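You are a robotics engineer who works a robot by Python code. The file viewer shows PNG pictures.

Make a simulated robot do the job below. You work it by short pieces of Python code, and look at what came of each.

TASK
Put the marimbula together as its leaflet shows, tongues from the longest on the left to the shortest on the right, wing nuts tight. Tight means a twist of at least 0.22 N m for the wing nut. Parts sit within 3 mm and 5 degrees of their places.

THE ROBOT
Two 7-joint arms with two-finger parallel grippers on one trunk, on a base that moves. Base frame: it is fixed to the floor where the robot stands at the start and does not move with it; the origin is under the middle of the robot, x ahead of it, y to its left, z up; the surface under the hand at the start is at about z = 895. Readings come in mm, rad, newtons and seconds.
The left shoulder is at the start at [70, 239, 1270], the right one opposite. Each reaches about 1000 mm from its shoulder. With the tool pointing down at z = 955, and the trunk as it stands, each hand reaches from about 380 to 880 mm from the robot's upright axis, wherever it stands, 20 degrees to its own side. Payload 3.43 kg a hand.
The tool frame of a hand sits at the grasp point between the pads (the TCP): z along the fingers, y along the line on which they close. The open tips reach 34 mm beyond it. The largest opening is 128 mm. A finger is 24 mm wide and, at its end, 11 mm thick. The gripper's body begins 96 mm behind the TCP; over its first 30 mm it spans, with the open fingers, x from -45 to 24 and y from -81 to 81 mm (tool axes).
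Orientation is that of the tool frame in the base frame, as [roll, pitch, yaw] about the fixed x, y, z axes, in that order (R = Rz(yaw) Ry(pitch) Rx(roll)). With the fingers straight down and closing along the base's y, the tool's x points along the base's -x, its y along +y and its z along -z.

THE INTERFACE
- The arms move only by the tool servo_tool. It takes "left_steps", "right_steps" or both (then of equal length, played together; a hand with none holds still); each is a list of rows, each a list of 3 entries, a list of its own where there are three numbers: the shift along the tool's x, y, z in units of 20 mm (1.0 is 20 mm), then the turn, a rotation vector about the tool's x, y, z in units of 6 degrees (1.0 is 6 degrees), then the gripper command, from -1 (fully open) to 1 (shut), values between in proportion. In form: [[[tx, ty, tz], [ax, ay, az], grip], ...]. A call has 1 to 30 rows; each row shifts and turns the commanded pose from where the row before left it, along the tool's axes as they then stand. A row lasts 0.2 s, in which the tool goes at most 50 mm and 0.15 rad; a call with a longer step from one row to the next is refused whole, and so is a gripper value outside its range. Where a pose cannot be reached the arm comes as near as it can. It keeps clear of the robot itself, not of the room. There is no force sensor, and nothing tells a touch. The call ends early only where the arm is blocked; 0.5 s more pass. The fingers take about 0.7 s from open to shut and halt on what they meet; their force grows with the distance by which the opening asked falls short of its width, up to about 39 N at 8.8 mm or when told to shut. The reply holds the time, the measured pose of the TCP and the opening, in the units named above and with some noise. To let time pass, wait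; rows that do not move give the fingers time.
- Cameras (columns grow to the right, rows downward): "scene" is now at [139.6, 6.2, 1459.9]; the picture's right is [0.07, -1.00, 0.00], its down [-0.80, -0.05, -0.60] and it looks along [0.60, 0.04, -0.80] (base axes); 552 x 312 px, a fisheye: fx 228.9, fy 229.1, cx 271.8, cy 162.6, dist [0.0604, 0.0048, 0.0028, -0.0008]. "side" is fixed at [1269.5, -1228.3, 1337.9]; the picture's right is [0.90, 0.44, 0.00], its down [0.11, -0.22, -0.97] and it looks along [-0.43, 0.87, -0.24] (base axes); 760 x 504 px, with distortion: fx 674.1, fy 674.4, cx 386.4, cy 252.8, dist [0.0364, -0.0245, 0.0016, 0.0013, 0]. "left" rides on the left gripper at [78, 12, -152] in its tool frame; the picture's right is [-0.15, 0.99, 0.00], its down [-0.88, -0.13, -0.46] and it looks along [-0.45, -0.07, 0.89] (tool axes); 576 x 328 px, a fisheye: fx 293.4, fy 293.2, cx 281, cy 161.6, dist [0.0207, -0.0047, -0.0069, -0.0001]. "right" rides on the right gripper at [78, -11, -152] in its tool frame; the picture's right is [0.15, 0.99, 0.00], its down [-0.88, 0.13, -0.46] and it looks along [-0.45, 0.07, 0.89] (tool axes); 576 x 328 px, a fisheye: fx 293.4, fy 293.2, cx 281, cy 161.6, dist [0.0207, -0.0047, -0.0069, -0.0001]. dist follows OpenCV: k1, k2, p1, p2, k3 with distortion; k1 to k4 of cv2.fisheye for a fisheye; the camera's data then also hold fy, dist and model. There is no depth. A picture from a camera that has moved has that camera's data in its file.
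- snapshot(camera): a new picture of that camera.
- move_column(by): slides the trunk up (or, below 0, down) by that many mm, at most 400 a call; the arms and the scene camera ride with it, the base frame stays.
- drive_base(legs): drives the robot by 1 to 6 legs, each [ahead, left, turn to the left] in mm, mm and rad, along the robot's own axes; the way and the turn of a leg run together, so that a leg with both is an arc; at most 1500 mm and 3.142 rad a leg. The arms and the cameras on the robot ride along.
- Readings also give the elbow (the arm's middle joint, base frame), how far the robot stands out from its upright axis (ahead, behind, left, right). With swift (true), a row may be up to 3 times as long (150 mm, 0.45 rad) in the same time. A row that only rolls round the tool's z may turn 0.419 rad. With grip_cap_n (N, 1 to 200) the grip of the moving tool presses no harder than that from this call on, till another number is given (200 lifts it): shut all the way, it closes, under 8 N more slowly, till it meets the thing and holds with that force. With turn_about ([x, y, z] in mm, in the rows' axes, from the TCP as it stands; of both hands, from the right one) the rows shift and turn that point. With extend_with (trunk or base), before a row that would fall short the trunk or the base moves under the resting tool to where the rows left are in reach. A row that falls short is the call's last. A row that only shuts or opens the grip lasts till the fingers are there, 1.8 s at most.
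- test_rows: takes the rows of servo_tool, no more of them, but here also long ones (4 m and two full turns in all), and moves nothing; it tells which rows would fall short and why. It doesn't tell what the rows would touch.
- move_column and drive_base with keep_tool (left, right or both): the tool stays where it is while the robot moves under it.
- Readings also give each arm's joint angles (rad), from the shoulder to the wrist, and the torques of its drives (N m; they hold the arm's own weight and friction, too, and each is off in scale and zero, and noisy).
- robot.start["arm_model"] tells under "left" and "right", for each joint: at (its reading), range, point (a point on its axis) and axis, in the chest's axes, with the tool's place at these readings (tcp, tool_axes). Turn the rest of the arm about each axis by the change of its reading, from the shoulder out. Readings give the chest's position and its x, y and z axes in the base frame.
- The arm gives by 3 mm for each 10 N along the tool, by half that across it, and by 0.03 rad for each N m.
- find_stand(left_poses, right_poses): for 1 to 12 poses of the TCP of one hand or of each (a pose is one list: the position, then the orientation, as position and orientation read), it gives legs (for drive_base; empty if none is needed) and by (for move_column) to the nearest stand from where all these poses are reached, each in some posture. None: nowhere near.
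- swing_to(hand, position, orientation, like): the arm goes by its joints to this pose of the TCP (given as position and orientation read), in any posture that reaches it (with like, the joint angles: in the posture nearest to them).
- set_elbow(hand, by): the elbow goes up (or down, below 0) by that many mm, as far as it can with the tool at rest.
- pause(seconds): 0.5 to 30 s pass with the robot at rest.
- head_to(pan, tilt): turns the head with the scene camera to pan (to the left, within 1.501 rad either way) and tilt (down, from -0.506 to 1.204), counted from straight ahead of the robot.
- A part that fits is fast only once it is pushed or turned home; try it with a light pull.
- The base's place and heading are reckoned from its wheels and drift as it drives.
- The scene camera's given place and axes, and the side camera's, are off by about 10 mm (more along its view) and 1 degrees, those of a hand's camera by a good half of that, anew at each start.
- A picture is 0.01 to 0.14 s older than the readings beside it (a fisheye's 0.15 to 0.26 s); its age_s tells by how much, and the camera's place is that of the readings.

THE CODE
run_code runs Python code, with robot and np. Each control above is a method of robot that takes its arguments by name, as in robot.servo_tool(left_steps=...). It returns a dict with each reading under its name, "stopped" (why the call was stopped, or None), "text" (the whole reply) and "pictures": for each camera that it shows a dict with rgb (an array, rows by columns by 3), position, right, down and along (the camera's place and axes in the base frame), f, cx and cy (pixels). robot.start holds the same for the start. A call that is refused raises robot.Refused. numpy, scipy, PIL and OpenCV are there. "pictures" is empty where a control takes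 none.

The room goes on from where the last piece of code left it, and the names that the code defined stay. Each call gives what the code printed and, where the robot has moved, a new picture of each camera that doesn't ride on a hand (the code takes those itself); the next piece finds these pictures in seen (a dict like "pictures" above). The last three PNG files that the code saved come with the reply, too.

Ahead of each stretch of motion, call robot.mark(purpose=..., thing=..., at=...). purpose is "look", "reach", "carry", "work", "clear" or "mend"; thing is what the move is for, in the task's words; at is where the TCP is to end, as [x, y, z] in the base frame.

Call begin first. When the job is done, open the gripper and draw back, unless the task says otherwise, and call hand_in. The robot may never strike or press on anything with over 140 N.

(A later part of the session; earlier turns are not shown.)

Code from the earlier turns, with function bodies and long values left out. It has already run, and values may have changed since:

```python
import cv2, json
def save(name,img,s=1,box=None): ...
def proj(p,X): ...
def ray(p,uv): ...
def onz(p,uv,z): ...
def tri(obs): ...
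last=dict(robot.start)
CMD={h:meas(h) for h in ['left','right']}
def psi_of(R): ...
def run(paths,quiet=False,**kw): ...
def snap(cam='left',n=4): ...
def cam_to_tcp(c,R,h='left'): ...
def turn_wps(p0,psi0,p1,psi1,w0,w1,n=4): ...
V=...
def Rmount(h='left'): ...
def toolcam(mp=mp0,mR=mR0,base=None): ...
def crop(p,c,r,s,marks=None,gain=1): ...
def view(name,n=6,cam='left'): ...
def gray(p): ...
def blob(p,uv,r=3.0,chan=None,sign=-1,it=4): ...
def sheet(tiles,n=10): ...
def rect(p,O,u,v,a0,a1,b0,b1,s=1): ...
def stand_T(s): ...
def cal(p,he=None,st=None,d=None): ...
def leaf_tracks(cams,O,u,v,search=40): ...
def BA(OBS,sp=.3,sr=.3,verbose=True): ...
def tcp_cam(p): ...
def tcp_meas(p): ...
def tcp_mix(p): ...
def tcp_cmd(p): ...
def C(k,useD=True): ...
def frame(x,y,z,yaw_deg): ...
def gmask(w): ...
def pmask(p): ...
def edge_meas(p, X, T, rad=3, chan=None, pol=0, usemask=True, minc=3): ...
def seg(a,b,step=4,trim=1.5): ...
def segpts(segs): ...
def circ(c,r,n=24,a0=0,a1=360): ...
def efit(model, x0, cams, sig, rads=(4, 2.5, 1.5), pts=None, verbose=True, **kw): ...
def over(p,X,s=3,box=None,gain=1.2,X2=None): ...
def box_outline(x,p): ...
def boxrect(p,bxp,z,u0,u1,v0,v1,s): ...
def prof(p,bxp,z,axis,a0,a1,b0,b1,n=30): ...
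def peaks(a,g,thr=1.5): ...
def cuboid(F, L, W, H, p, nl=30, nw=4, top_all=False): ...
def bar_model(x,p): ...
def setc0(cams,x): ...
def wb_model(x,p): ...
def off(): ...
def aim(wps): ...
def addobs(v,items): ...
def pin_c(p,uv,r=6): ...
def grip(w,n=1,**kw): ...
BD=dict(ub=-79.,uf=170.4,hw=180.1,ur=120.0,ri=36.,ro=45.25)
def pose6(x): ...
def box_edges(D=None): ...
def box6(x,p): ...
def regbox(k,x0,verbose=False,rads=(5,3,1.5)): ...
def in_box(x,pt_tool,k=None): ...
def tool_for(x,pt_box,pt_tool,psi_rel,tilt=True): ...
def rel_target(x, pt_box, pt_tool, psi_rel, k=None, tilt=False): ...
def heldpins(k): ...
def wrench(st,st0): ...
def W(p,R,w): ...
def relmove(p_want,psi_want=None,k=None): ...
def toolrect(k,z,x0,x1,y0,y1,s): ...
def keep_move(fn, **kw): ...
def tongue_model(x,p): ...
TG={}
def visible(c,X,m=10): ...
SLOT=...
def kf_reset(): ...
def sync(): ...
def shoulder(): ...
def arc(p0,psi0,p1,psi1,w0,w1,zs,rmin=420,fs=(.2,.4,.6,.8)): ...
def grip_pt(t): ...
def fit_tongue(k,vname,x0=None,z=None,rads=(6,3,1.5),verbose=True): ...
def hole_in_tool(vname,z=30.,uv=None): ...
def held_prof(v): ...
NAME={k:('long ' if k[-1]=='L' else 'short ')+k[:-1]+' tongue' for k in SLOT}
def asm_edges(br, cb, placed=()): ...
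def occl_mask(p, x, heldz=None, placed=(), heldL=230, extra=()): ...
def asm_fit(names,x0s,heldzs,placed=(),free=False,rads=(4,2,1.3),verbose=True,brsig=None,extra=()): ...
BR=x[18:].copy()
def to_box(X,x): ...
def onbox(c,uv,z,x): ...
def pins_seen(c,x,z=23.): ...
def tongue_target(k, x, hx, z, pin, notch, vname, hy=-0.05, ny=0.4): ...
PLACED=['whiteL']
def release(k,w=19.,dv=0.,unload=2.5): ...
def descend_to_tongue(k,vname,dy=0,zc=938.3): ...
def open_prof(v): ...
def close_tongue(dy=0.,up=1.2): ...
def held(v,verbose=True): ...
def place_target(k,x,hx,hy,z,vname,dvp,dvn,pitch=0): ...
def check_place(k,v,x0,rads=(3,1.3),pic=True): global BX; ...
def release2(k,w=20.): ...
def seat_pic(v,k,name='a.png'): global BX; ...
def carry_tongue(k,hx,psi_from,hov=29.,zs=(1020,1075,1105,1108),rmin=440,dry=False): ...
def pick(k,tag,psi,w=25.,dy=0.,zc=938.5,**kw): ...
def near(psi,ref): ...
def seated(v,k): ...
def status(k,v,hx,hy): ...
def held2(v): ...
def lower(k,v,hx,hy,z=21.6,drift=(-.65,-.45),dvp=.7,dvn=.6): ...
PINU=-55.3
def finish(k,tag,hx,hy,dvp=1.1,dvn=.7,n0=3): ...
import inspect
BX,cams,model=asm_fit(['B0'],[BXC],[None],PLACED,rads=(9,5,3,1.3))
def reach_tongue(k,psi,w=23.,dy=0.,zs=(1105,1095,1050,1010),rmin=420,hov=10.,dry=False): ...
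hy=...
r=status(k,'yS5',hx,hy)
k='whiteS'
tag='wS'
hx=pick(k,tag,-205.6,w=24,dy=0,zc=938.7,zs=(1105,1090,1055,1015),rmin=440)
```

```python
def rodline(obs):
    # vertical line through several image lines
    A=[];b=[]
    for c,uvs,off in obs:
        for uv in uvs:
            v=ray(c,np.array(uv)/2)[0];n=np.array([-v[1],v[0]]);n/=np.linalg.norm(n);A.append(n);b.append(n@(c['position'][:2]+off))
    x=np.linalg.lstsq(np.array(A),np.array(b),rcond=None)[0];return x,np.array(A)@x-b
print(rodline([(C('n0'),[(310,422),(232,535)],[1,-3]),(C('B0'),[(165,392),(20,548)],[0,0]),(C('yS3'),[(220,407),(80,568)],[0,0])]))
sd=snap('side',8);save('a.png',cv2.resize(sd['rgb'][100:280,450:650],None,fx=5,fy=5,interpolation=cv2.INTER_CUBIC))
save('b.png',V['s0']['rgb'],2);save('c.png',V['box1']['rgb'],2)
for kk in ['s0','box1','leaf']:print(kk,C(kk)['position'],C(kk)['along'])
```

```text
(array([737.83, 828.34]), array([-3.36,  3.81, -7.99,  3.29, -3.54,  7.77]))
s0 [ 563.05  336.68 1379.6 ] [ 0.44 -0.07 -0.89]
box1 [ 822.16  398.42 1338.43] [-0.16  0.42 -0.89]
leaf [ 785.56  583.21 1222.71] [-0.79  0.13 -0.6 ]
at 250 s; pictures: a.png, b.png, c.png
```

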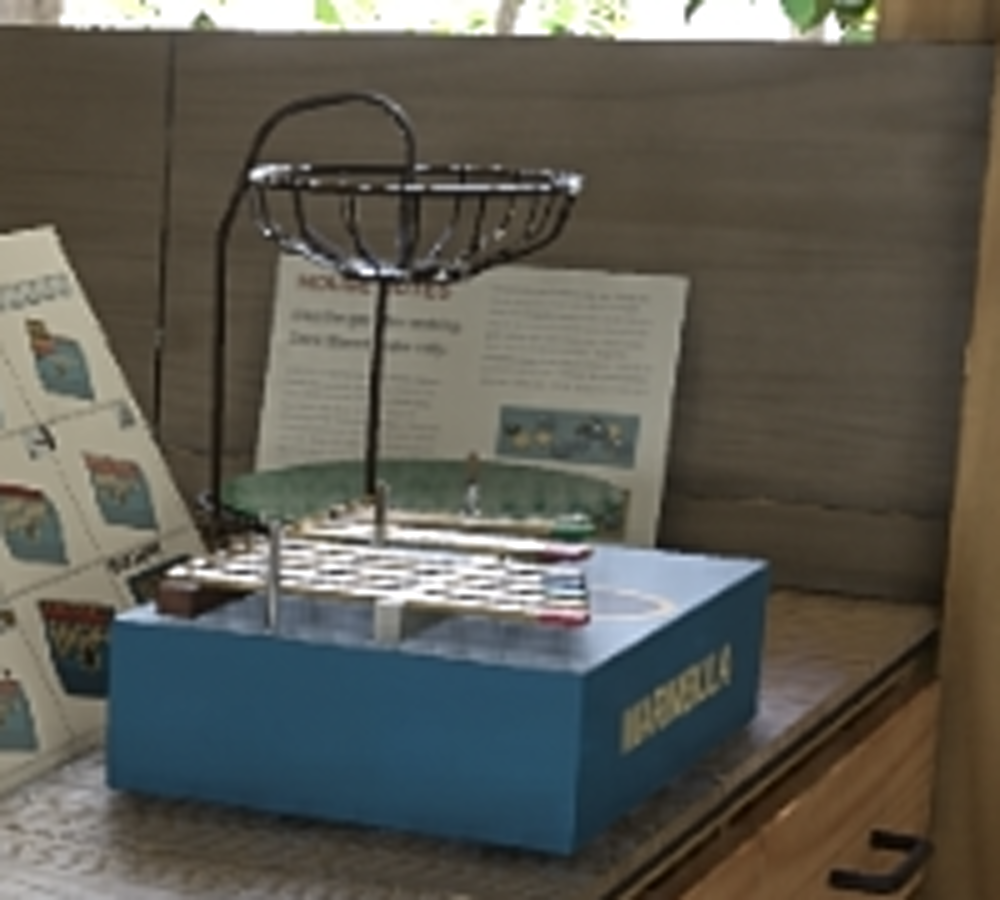

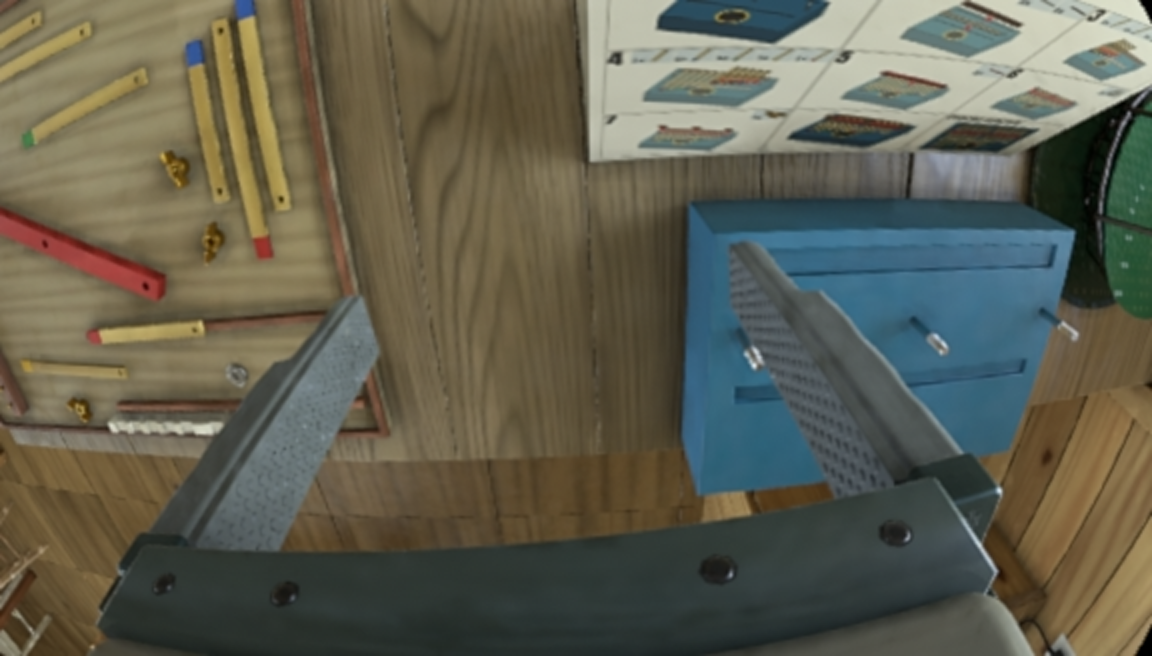

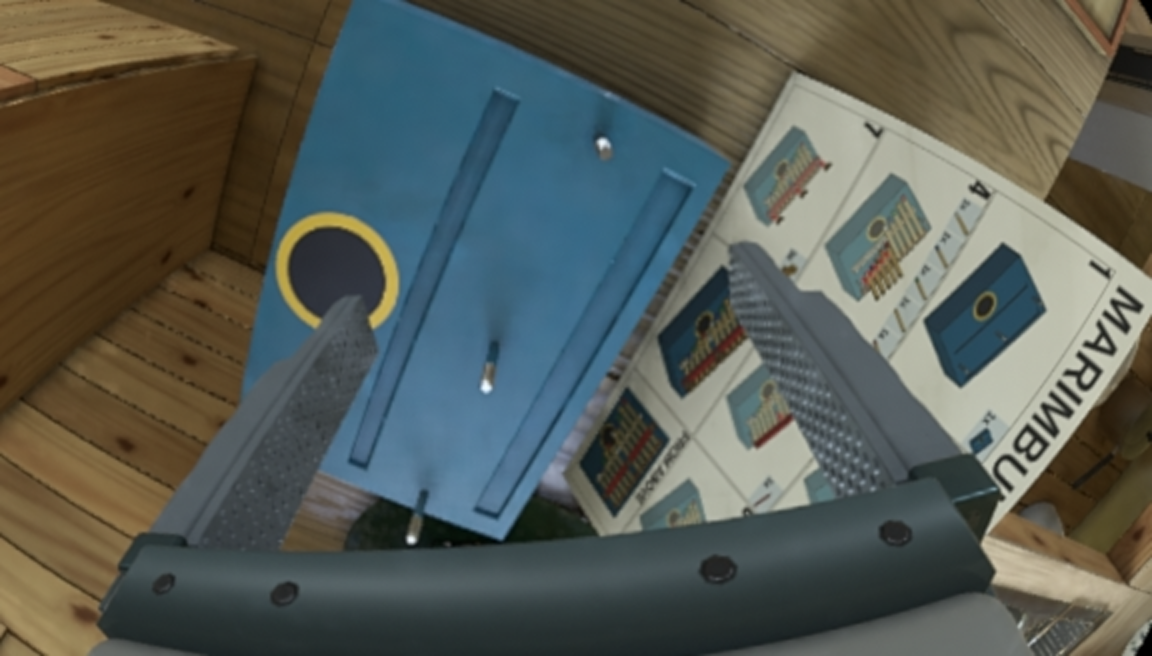

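```python
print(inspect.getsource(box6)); 
o,Rb=pose6([797.5,594,987,-4.7,0,0])
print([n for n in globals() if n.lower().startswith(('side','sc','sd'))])
pts=[o+Rb@np.array([0.7,v,54.4]) for v in (-156,0,156)]
print((proj(sd,pts)-[450,100]+.5)*5)
for v in ['yS3','B0','n0','bS3']:
    save('r_'+v+'.png',V[v]['rgb'][150:328,0:200],5)
im=np.hstack([cv2.resize(V[v]['rgb'][150:328,0:180],None,fx=3,fy=3,interpolation=cv2.INTER_CUBIC) for v in ['yS3','B0','n0']]);save('a.png',np.clip(im.astype(float)*1.6,0,255).astype(np.uint8))
```

```text
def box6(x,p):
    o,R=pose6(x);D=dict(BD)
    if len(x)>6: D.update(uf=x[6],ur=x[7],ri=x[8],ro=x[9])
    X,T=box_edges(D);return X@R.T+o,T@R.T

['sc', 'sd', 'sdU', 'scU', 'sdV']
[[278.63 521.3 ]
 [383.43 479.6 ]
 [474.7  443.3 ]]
at 250 s; pictures: r_n0.png, r_bS3.png, a.png
```

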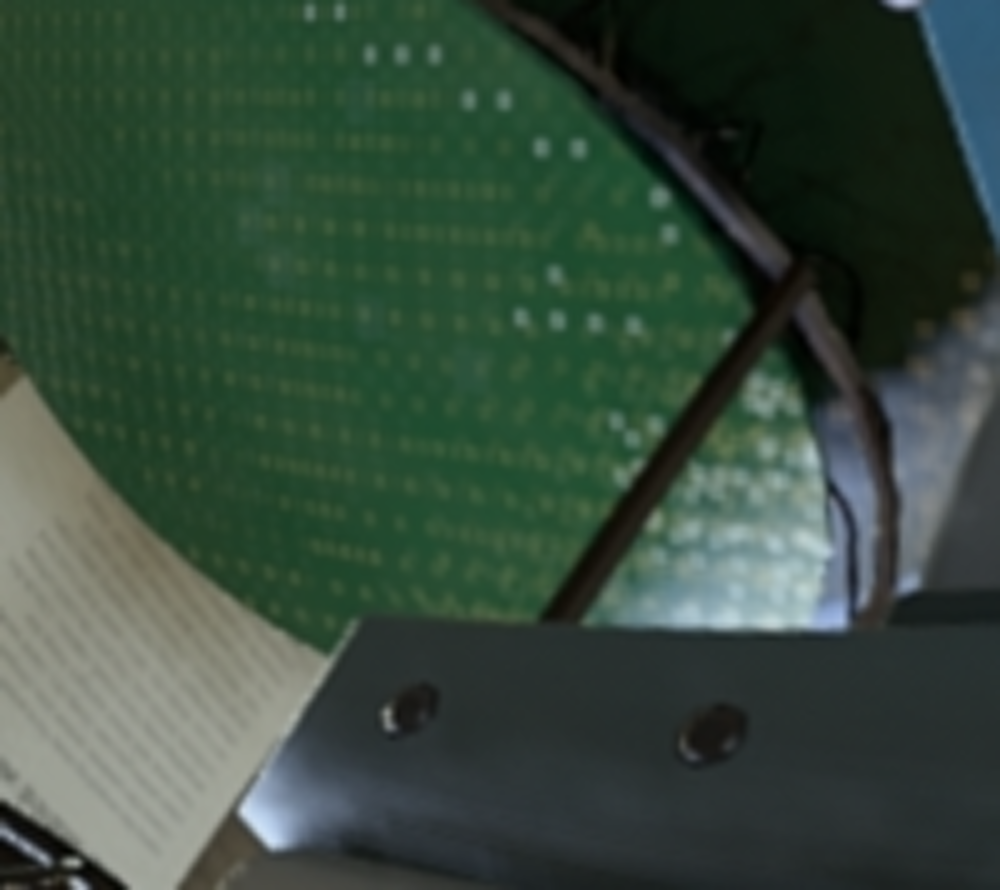

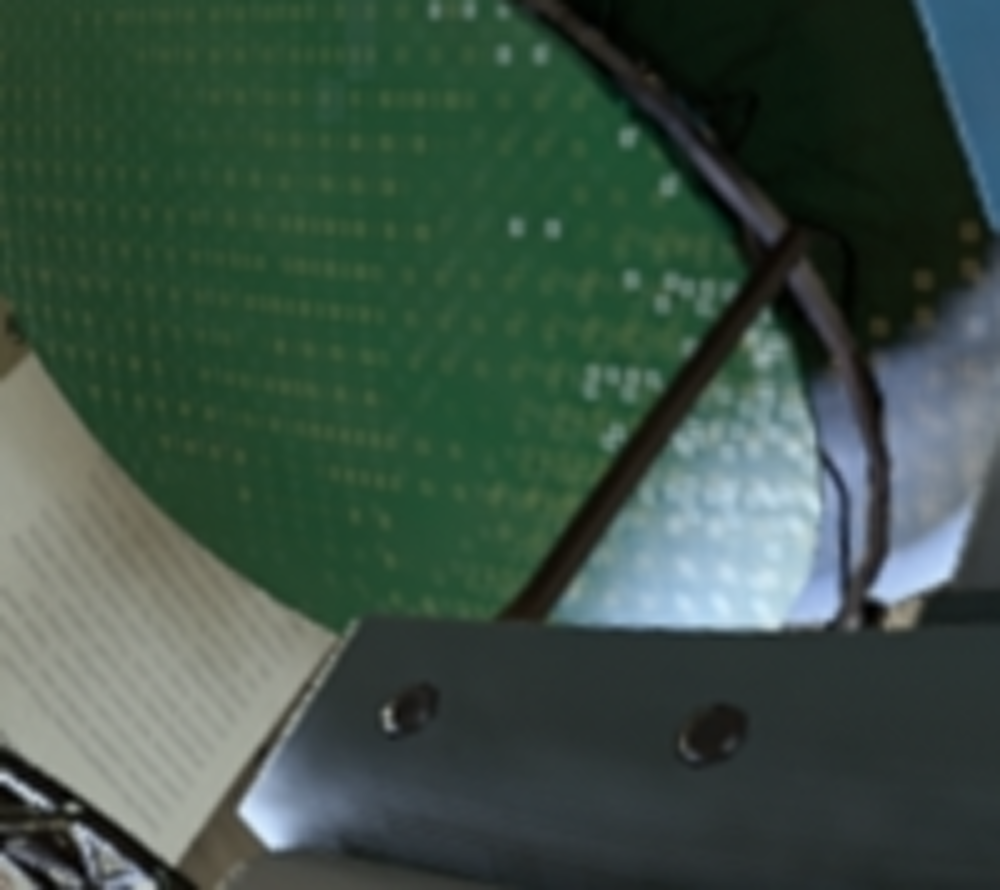

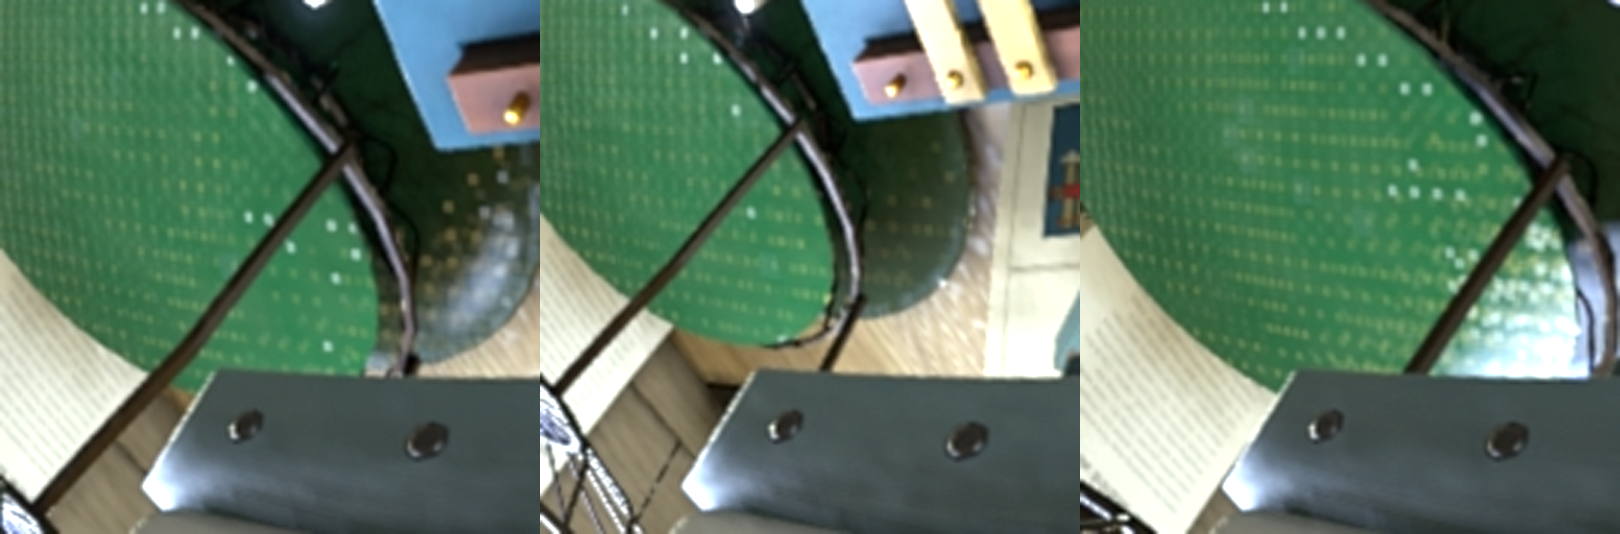

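```python
def shifted(c,d): q=dict(c);q['position']=c['position']+np.array(d,float);return q
sp=lambda x,y:np.array([x/5+450-.5+.8,y/5+100-.5])
print(tri([(C('yS3'),(116.3,199)),(C('B0'),(87.3,189.7)),(shifted(C('n0'),[1,-3,0]),(161.3,203)),(sd,sp(370,500))]))
print(tri([(C('yS3'),(11.3,319.7)),(C('B0'),(4.7,280.3)),(sd,sp(383,280))]))
print(tri([(C('yS3'),(137,270)),(C('B0'),(106.7,249.3)),(sd,sp(216,503))]))
for z in (1170,1180,1190,1200):
    print(z,[np.round(onz(sd,sp(*q),z)) for q in [(250,178),(583,185),(416,167),(416,193)]])
big=[k for k in V if V[k]['rgb'].shape[1]==576]
X=np.array([[715,900,1150],[715,900,1185]])
for kk in big:
    c=C(kk);uv=proj(c,X)
    if (uv[:,0]>0).all() and (uv[:,0]<576).all() and (uv[:,1]>0).all() and (uv[:,1]<328).all() and pmask(c)[int(uv[0,1]),int(uv[0,0])]==0: print(kk,uv.round().ravel(),c['position'].round())
```

```text
(array([739.76, 811.75, 990.1 ]), [array([-0.4,  1.8]), array([-2.3, -0. ]), array([4.5, 2.4]), array([1., 1.])])
(array([ 704.92,  925.51, 1118.95]), [array([-0.7, -1.3]), array([-0.2, -2. ]), array([-0.9, -0.8])])
(array([622.95, 862.44, 974.63]), [array([0.5, 1. ]), array([-0.4, -0.6]), array([-0. ,  0.1])])
1170 [array([ 584., 1037., 1170.]), array([ 801., 1066., 1170.]), array([ 659., 1190., 1170.]), array([ 719.,  953., 1170.])]
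1180 [array([ 625.,  902., 1180.]), array([ 829.,  930., 1180.]), array([ 695., 1046., 1180.]), array([ 752.,  823., 1180.])]
1190 [array([ 665.,  767., 1190.]), array([ 857.,  793., 1190.]), array([ 731.,  902., 1190.]), array([ 785.,  693., 1190.])]
1200 [array([ 706.,  632., 1200.]), array([ 885.,  656., 1200.]), array([ 768.,  758., 1200.]), array([ 818.,  563., 1200.])]
at 250 s; pictures: none, as the robot has not moved
```

```python
BXC=[798.0,594.0,987.6,-4.7,0,0]
if carry_tongue(k,held2(tag+'2'),psi_of(CMD['left'][1])-360,hov=30,zs=(1015,1070,1100,1108),rmin=440):
    _,hy,r=check_place(k,tag+'3',BXC,(6,3,1.3)); hx=held2(tag+'3');print(hx,hy);save('b.png',V[tag+'3']['rgb'],2)
```

```text
held wS2 hole x -29.69 [-29.5  -29.89 -29.67] y [0.3  0.44] w [16.37 16.23] grip 14.7
30 every row is in reach
left t 261.2 pos [ 784.2  731.3 1049.4] psi -4.93 err [-0.55  0.76 -1.04] rot [ 0.04  0.09 -0.23] grip 14.7 q [ 1.46  1.82 -2.07  0.76 -1.11  1.22 -0.65] elb [540.9, 534.4, 1395.7] tq [-1.65, 3.86, 2.93, -5.77, 0.01, 0.07, 0.35]
held wS3 hole x -29.54 [-29.21 -29.79 -29.63] y [0.21 0.25] w [16.56 16.42] grip 14.7
 box [797.72 593.63 986.34  -4.88  29.53   6.31] 
 hole/grip/notch (u,dv,z): [-56.24   2.78  25.89 -26.71   2.68  24.9   59.7    2.44  21.99] | pins n 0 
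held wS3 hole x -29.54 [-29.21 -29.79 -29.63] y [0.21 0.25] w [16.56 16.42] grip 14.7
-29.5 0.23054631141995352
at 261 s; pictures: scene, side, a.png, b.png
```

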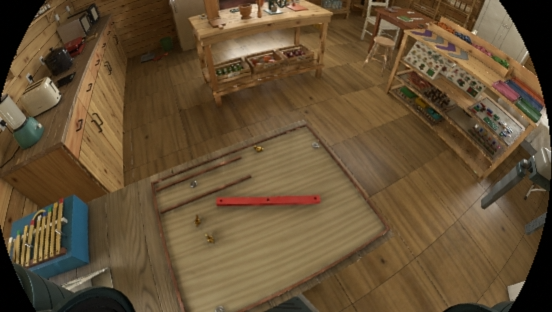

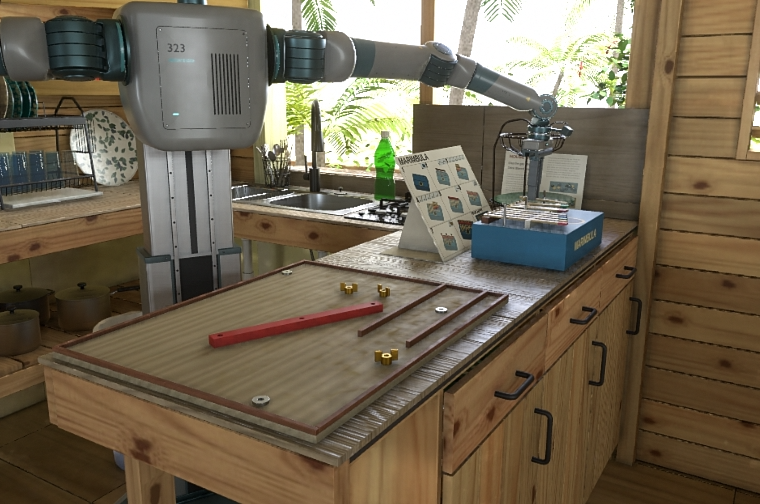

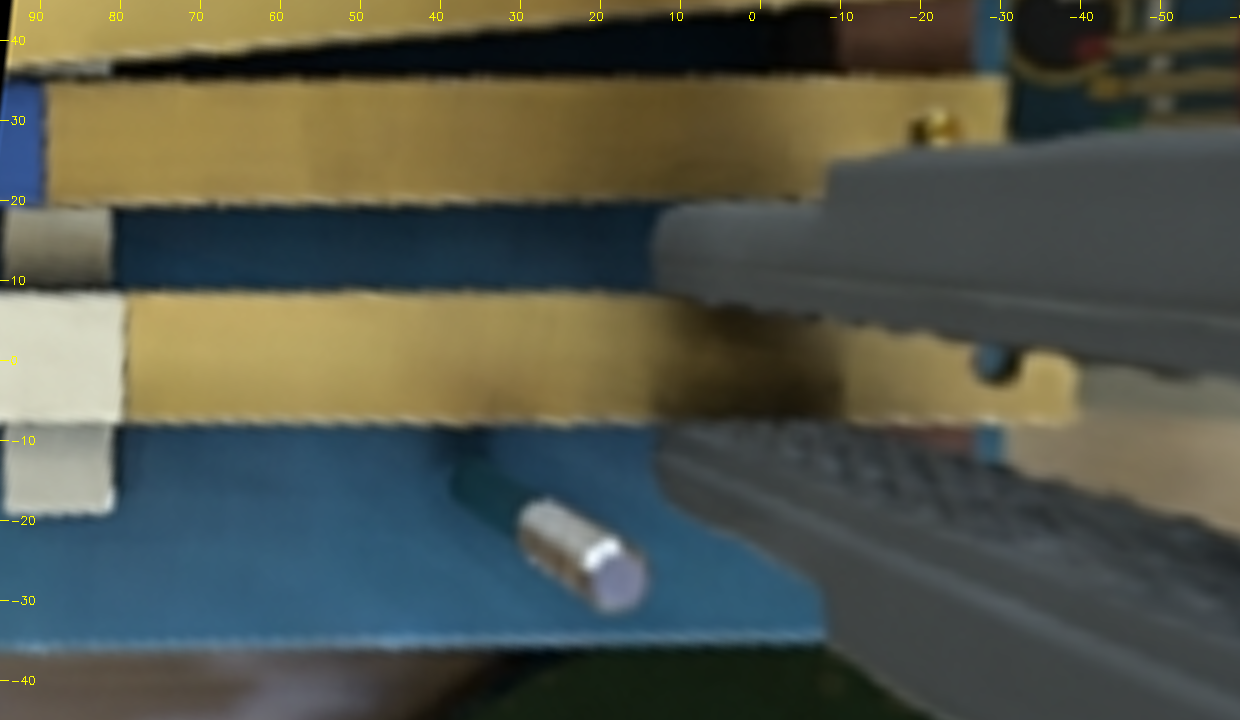

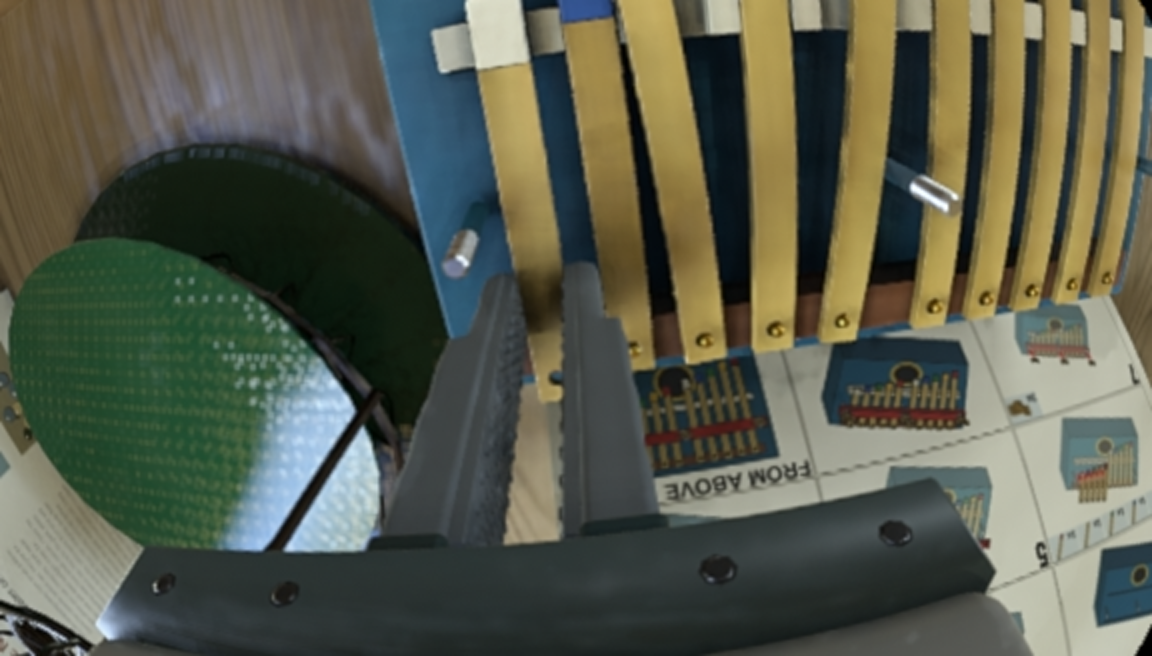

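```python
x0=[797.7,593.8,987,-4.75,0,0]
c=C('wS3');save('a.png',boxrect(c,x0,21,-75,75,-60,175,5))
sd=snap('side',10);save('b.png',cv2.resize(sd['rgb'][185:250,465:610],None,fx=9,fy=9,interpolation=cv2.INTER_CUBIC))
sc=snap('scene',10);save('c.png',cv2.resize(sc['rgb'][190:290,0:100],None,fx=9,fy=9,interpolation=cv2.INTER_CUBIC))
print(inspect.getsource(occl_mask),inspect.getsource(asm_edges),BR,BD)
```

```text
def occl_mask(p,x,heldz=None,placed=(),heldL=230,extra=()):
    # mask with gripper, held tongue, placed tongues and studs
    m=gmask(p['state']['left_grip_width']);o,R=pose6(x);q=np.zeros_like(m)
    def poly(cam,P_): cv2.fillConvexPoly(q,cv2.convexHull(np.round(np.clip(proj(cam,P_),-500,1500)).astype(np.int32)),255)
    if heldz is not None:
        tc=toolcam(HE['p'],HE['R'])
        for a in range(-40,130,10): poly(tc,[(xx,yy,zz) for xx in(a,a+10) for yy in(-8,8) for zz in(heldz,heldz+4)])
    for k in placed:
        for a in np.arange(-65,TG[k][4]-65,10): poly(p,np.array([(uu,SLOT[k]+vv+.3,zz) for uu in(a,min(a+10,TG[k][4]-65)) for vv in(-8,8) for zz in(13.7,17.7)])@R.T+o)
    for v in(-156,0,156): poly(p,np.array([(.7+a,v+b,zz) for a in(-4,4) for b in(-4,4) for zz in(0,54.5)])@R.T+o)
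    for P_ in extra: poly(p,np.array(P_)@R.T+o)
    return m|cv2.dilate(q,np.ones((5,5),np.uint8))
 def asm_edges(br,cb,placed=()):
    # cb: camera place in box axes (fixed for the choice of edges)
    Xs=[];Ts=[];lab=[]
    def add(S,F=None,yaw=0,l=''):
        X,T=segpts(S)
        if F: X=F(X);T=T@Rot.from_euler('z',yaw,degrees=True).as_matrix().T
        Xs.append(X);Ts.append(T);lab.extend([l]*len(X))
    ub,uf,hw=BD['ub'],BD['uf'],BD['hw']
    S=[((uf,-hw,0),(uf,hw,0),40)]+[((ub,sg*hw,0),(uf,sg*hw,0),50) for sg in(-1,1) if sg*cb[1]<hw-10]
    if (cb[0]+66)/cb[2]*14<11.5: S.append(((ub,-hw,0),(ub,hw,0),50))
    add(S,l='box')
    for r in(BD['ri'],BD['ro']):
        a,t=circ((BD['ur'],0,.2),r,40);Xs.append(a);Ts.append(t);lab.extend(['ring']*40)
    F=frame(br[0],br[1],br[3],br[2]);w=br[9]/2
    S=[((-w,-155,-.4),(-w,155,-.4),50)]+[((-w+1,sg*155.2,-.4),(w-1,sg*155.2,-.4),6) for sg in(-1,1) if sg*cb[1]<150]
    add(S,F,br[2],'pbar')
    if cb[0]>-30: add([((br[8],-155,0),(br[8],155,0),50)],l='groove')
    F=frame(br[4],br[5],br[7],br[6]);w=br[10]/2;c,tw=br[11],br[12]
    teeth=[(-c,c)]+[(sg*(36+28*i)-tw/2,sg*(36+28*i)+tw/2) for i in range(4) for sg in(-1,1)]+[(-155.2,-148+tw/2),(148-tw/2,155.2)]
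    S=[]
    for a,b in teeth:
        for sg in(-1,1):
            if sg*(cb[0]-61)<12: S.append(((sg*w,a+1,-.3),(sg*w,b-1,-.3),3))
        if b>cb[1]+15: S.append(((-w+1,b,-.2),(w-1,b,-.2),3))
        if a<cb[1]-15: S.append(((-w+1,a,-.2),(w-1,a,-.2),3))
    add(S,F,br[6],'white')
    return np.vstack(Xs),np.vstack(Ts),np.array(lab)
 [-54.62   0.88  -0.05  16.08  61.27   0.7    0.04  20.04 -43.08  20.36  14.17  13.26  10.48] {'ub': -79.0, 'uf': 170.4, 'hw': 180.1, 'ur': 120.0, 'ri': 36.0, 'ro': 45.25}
at 261 s; pictures: a.png, b.png, c.png
```

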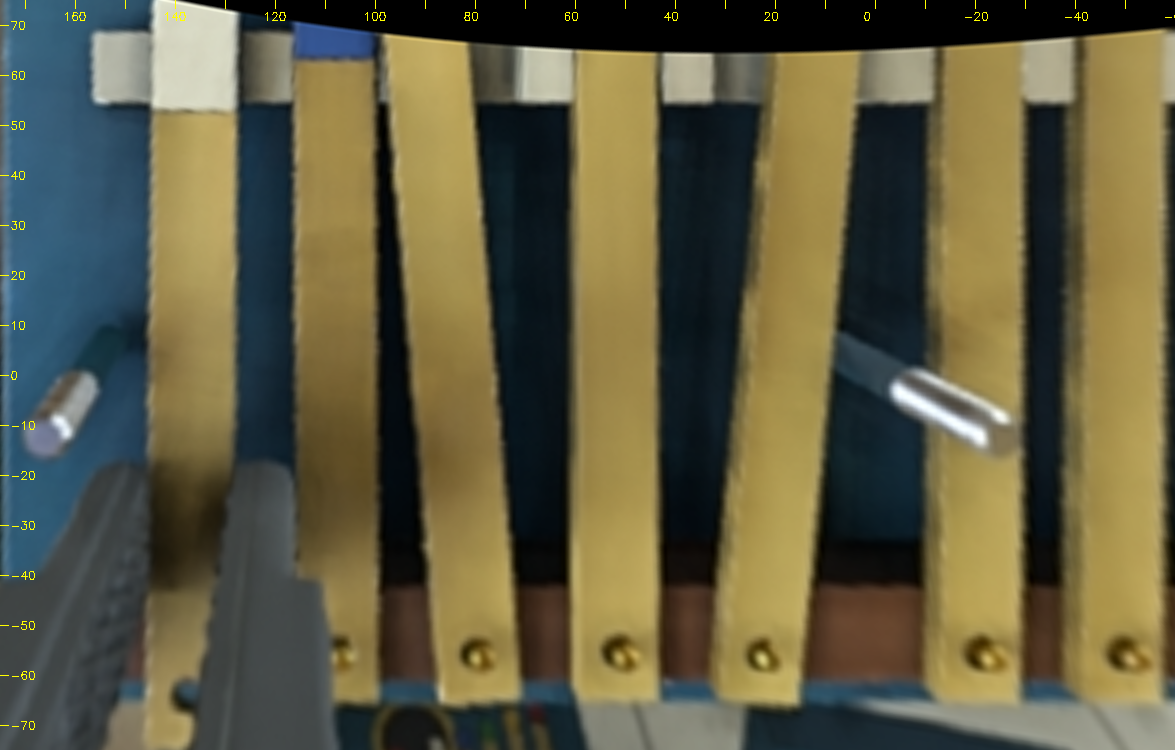

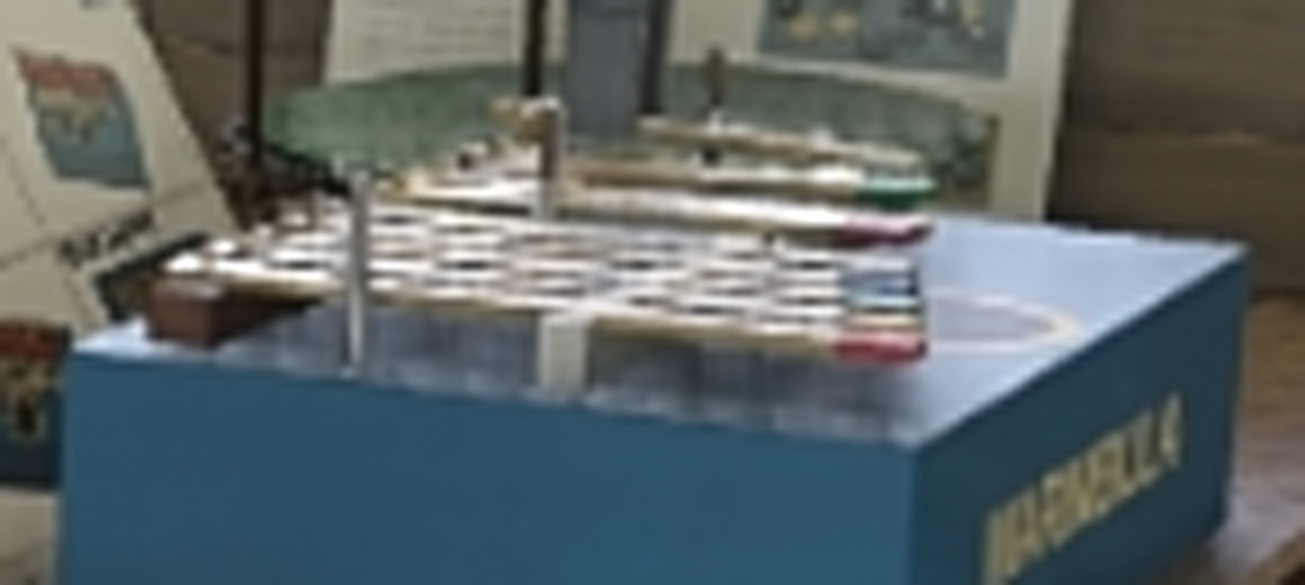

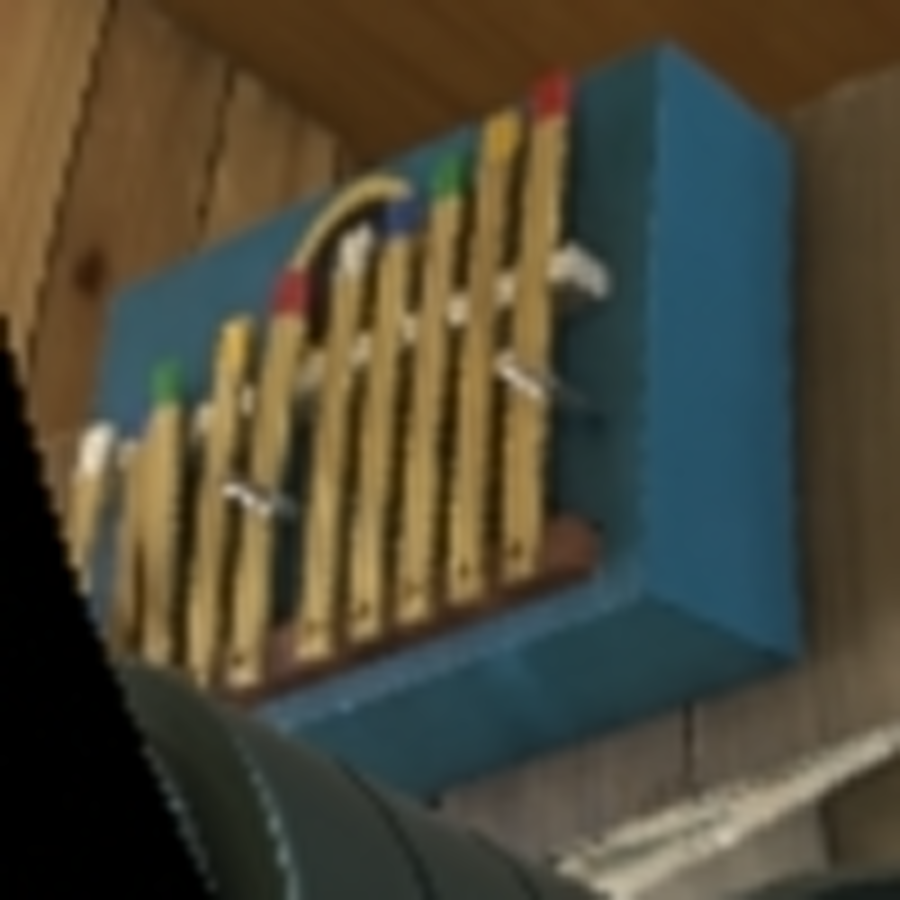

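```python
src=inspect.getsource(occl_mask).replace('for zz in(13.7,17.7)','for zz in(16,20.5)');exec(src)
def skew(k,dv):
    out=[]
    for a in np.arange(-65,TG[k][4]-65,10):
        b=min(a+10,TG[k][4]-65);out.append([(uu,SLOT[k]+.7+vv+dv*(uu+55)/116,zz+4*(uu+55)/110) for uu in(a,b) for vv in(-8.3,8.3) for zz in(16,20.3)])
    return out
EXTRA=skew('greenS',10.5)+skew('redS',-11)
OKP=lambda:[t for t in PLACED if not(EXTRA and t in('greenS','redS'))]
def reg(v,x0,hz=None,rads=(3,1.3),verbose=False):
    global BX
    BX,cams,model=asm_fit([v],[x0],[hz],OKP(),rads=rads,verbose=verbose,extra=EXTRA);return cams[0],model
def check_place(k,v,x0,rads=(3,1.3),pic=True,new=True):
    if new: view(v)
    hx,hy=held(v);c,model=reg(v,x0,30,rads);r=in_box(BX,[[hx,hy*.5,34],[0,hy*.7,34],[hx+116,hy,34]],v)
    ps=pins_seen(c,BX);dv=np.median(ps[:,2]-ps[:,0]) if len(ps) else np.nan
    print(' box',BX,'\n hole/grip/notch (u,dv,z):',(r-[0,SLOT[k],0]).ravel(),'| pins n',len(ps),'u %.2f dv %.2f'%(np.median(ps[:,1]),dv) if len(ps) else '')
    if pic: save('a.png',toolrect(v,30,-60,95,-45,45,8))
    return hx,hy,r
c,model=reg('wS3',x0,30,(3,1.3),True)
print(in_box(BX,[[hx,hy*.5,34],[0,hy*.7,34],[hx+116,hy,34]],'wS3')-[0,134,0])
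X,T=model(BX,c);m,n,ok=edge_meas(c,X,T,rad=1.3)
im=cv2.resize(c['rgb'],None,fx=3,fy=3,interpolation=cv2.INTER_CUBIC)
for q,o_ in zip(proj(c,X),ok):
    if o_: cv2.circle(im,tuple(np.round(q*3+1).astype(int)),2,(255,0,0),-1)
save('a.png',im)
def pin_rows(v,x,slots):
    c=C(v);o,R=pose6(x)
    for s in slots:
        X=o+R@np.array([BR[0],s+BR[1],23.]);uv=pin_c(c,proj(c,X)[0],4.5);print(s,onbox(c,uv,23.,x)[:2]-[0,s])
pin_rows('wS3',BX,[78,50,22,-22,-50,-78])
print(peaks(*prof(c,BX,20,1,92,165,20,40),10));print(peaks(*prof(c,BX,20,1,92,165,56,62),10))
```

```text
fit [797.97 594.66 987.76  -4.82   0.89   3.67] 
 sd [0.06 0.08 0.12 0.03 0.98 2.11] med [(86, 0.11)]
[[-56.14   0.99  28.52]
 [-26.66   0.89  27.45]
 [ 59.78   0.65  24.31]]
78 [-55.09   1.64]
50 [-59.98  -1.98]
22 [-57.33   0.51]
-22 [-59.31  -0.33]
-50 [-60.28   0.9 ]
-78 [-59.64   0.86]
[(94.5, -60.1), (99.0, 70.3), (114.0, 13.9), (115.5, -76.8), (127.0, 73.1), (142.75, 11.0), (144.25, -62.6)]
[(96.5, -45.6), (98.25, -57.9), (99.5, 58.8), (115.25, -14.1), (116.0, 39.3), (119.25, -13.3), (122.0, -15.1), (124.0, -13.8), (125.5, -27.6), (126.75, 115.0), (143.75, -67.6), (145.0, 10.2), (155.75, -93.3), (157.25, 11.2)]
at 261 s; pictures: a.png
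```

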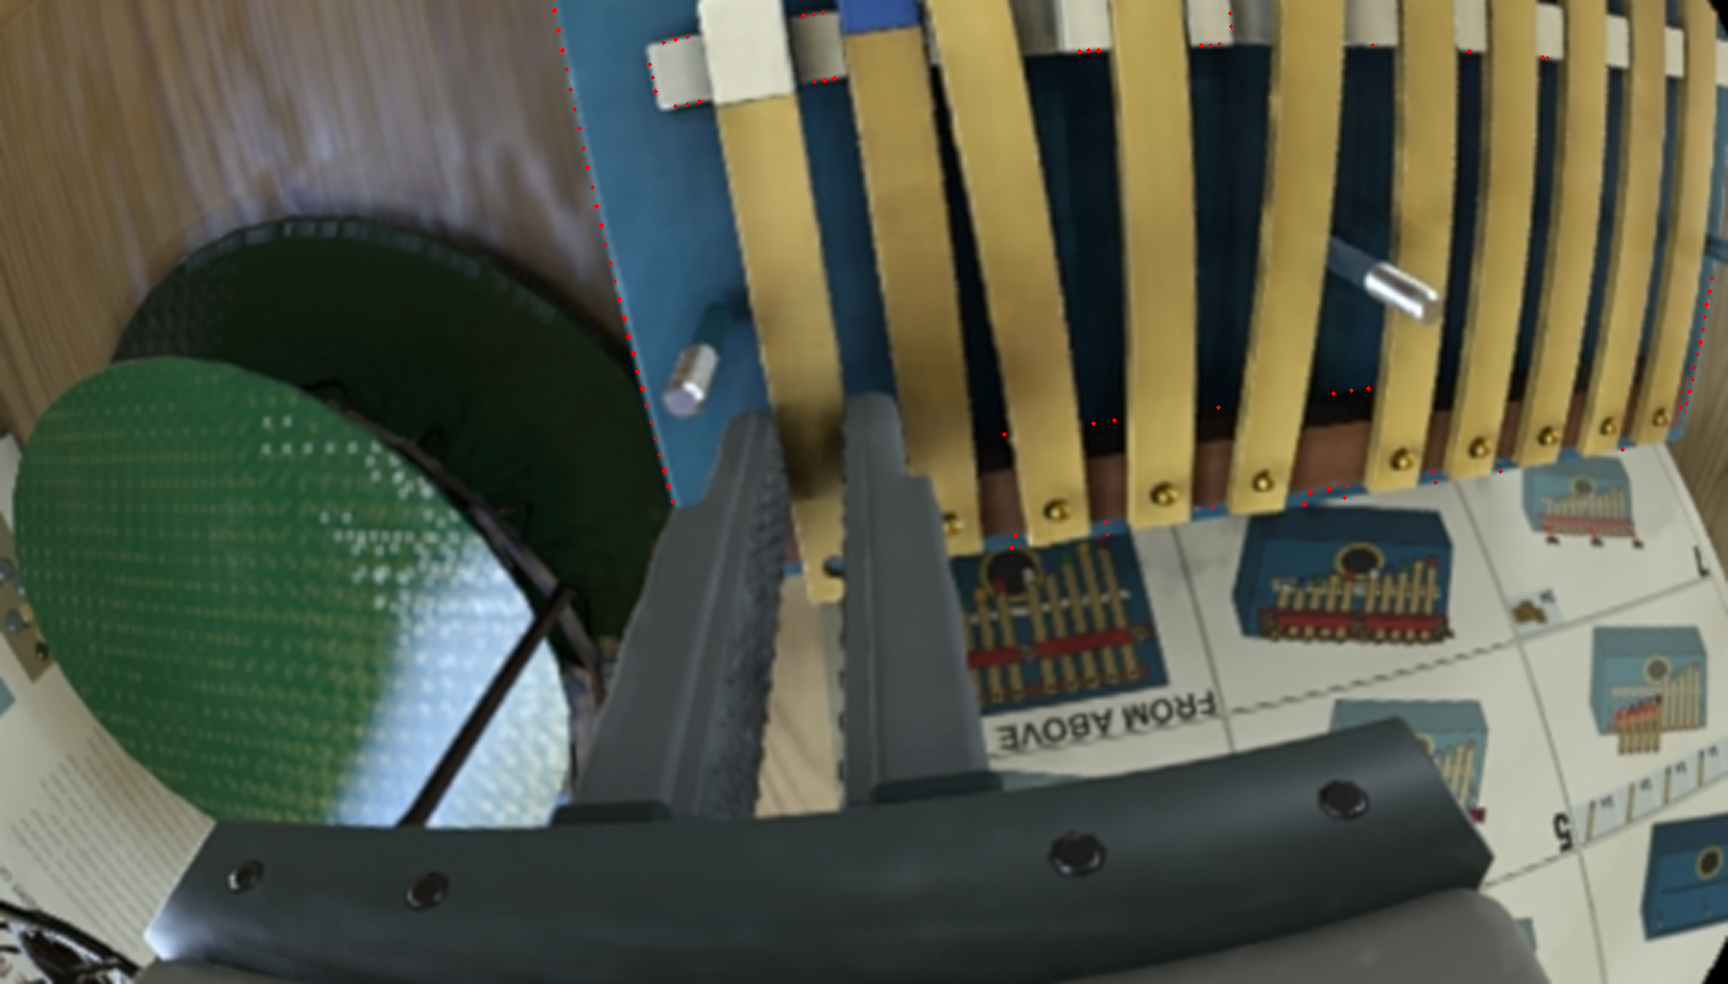

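```python
lower(k,'wS3',hx,hy,z=21.0,drift=(0,-.5),dvp=1.2,dvn=.9);r=status(k,'wS4',hx,hy);print(wrench(last,V['wS3']['state']))
```

```text
left t 262.4 pos [ 785.4  730.9 1043. ] psi -4.93 err [-0.21 -0.42  0.31] rot [-0.09 -0.03 -0.23] grip 14.7 q [ 1.48  1.8  -2.12  0.73 -1.08  1.21 -0.67] elb [544.9, 532.0, 1391.5] tq [-1.56, 4.36, 2.12, -4.7, -0.08, -0.19, 0.31]
held wS4 hole x -32.43 [-32.48 -33.53 -31.27] y [0.18 0.21] w [16.54 16.35] grip 14.7
 box [797.5  594.22 986.96  -4.78  -0.36   0.47] 
 hole/grip/notch (u,dv,z): [-57.16   1.12  23.32 -24.75   1.    22.1   58.76   0.73  18.97] | pins n 0 
 -> hole [-54.23   1.09  23.21] notch [61.69  0.69 18.86]
[ 0.   -0.12 -5.65  0.22 -0.13 -0.05]
at 262 s; pictures: scene, side, a.png
```

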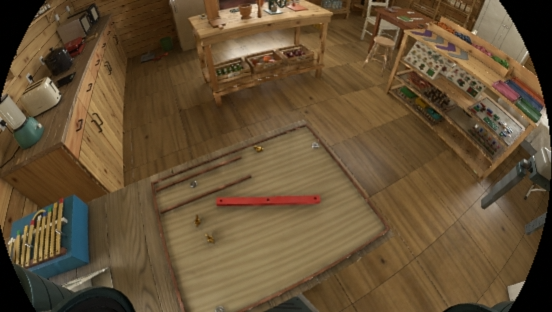

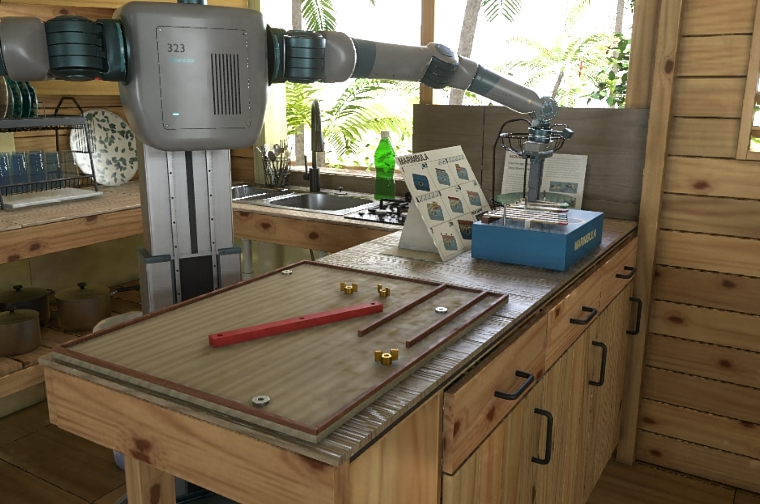

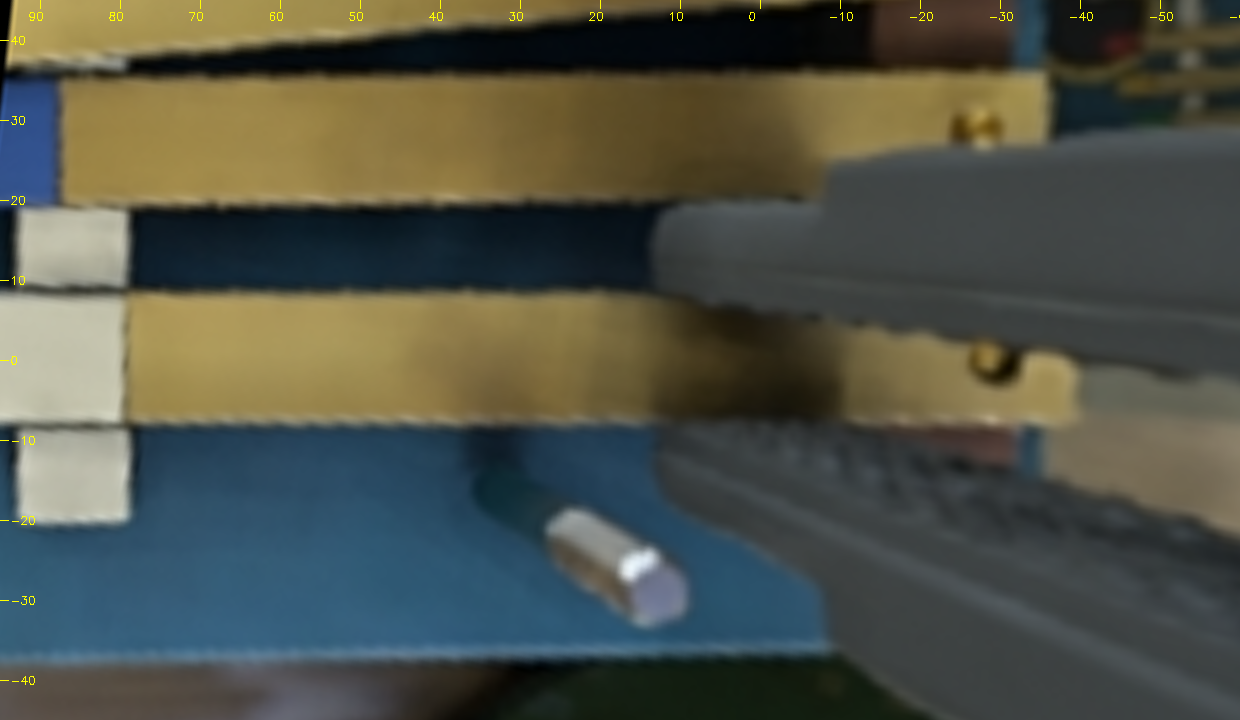

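```python
p,R=CMD['left'];o,Rb=pose6(BX);p1=p+Rb[:,1]*.9
robot.mark(purpose='clear',thing=NAME[k],at=[float(a) for a in p+[0,0,40]])
run({'left':[(p,R,19),(p1,R,19)]});PLACED.append(k)
view('wS9');c,_=reg('wS9',BX);save('a.png',boxrect(c,BX,20,-75,72,60,175,7));print(seated('wS9',k),in_box(BX,[[0,0,34]]))
print(peaks(*prof(c,BX,20,0,-72,-48,134,136),10),peaks(*prof(c,BX,20,1,92,165,20,40),10))
```

```text
left t 263.5 pos [ 785.6  733.  1041.2] psi -4.53 err [-0.08  0.78 -1.49] rot [-0.15 -0.03  0.17] grip 18.6 q [ 1.48  1.8  -2.13  0.72 -1.07  1.21 -0.66] elb [545.9, 532.9, 1388.6] tq [-2.07, 4.33, 3.1, -4.42, -0.03, 0.19, 0.33]
 hole front edge at -52.5 43.44454175630305
True [[-25.21 136.3   20.03]]
[(-65.75, 26.6), (-57.0, -33.3), (-54.75, -20.8), (-52.5, 44.7)] [(98.5, 70.9), (113.5, 14.9), (115.0, -93.3), (127.25, 68.8), (142.5, 15.2), (143.75, -62.1)]
at 264 s; pictures: scene, side, a.png
```

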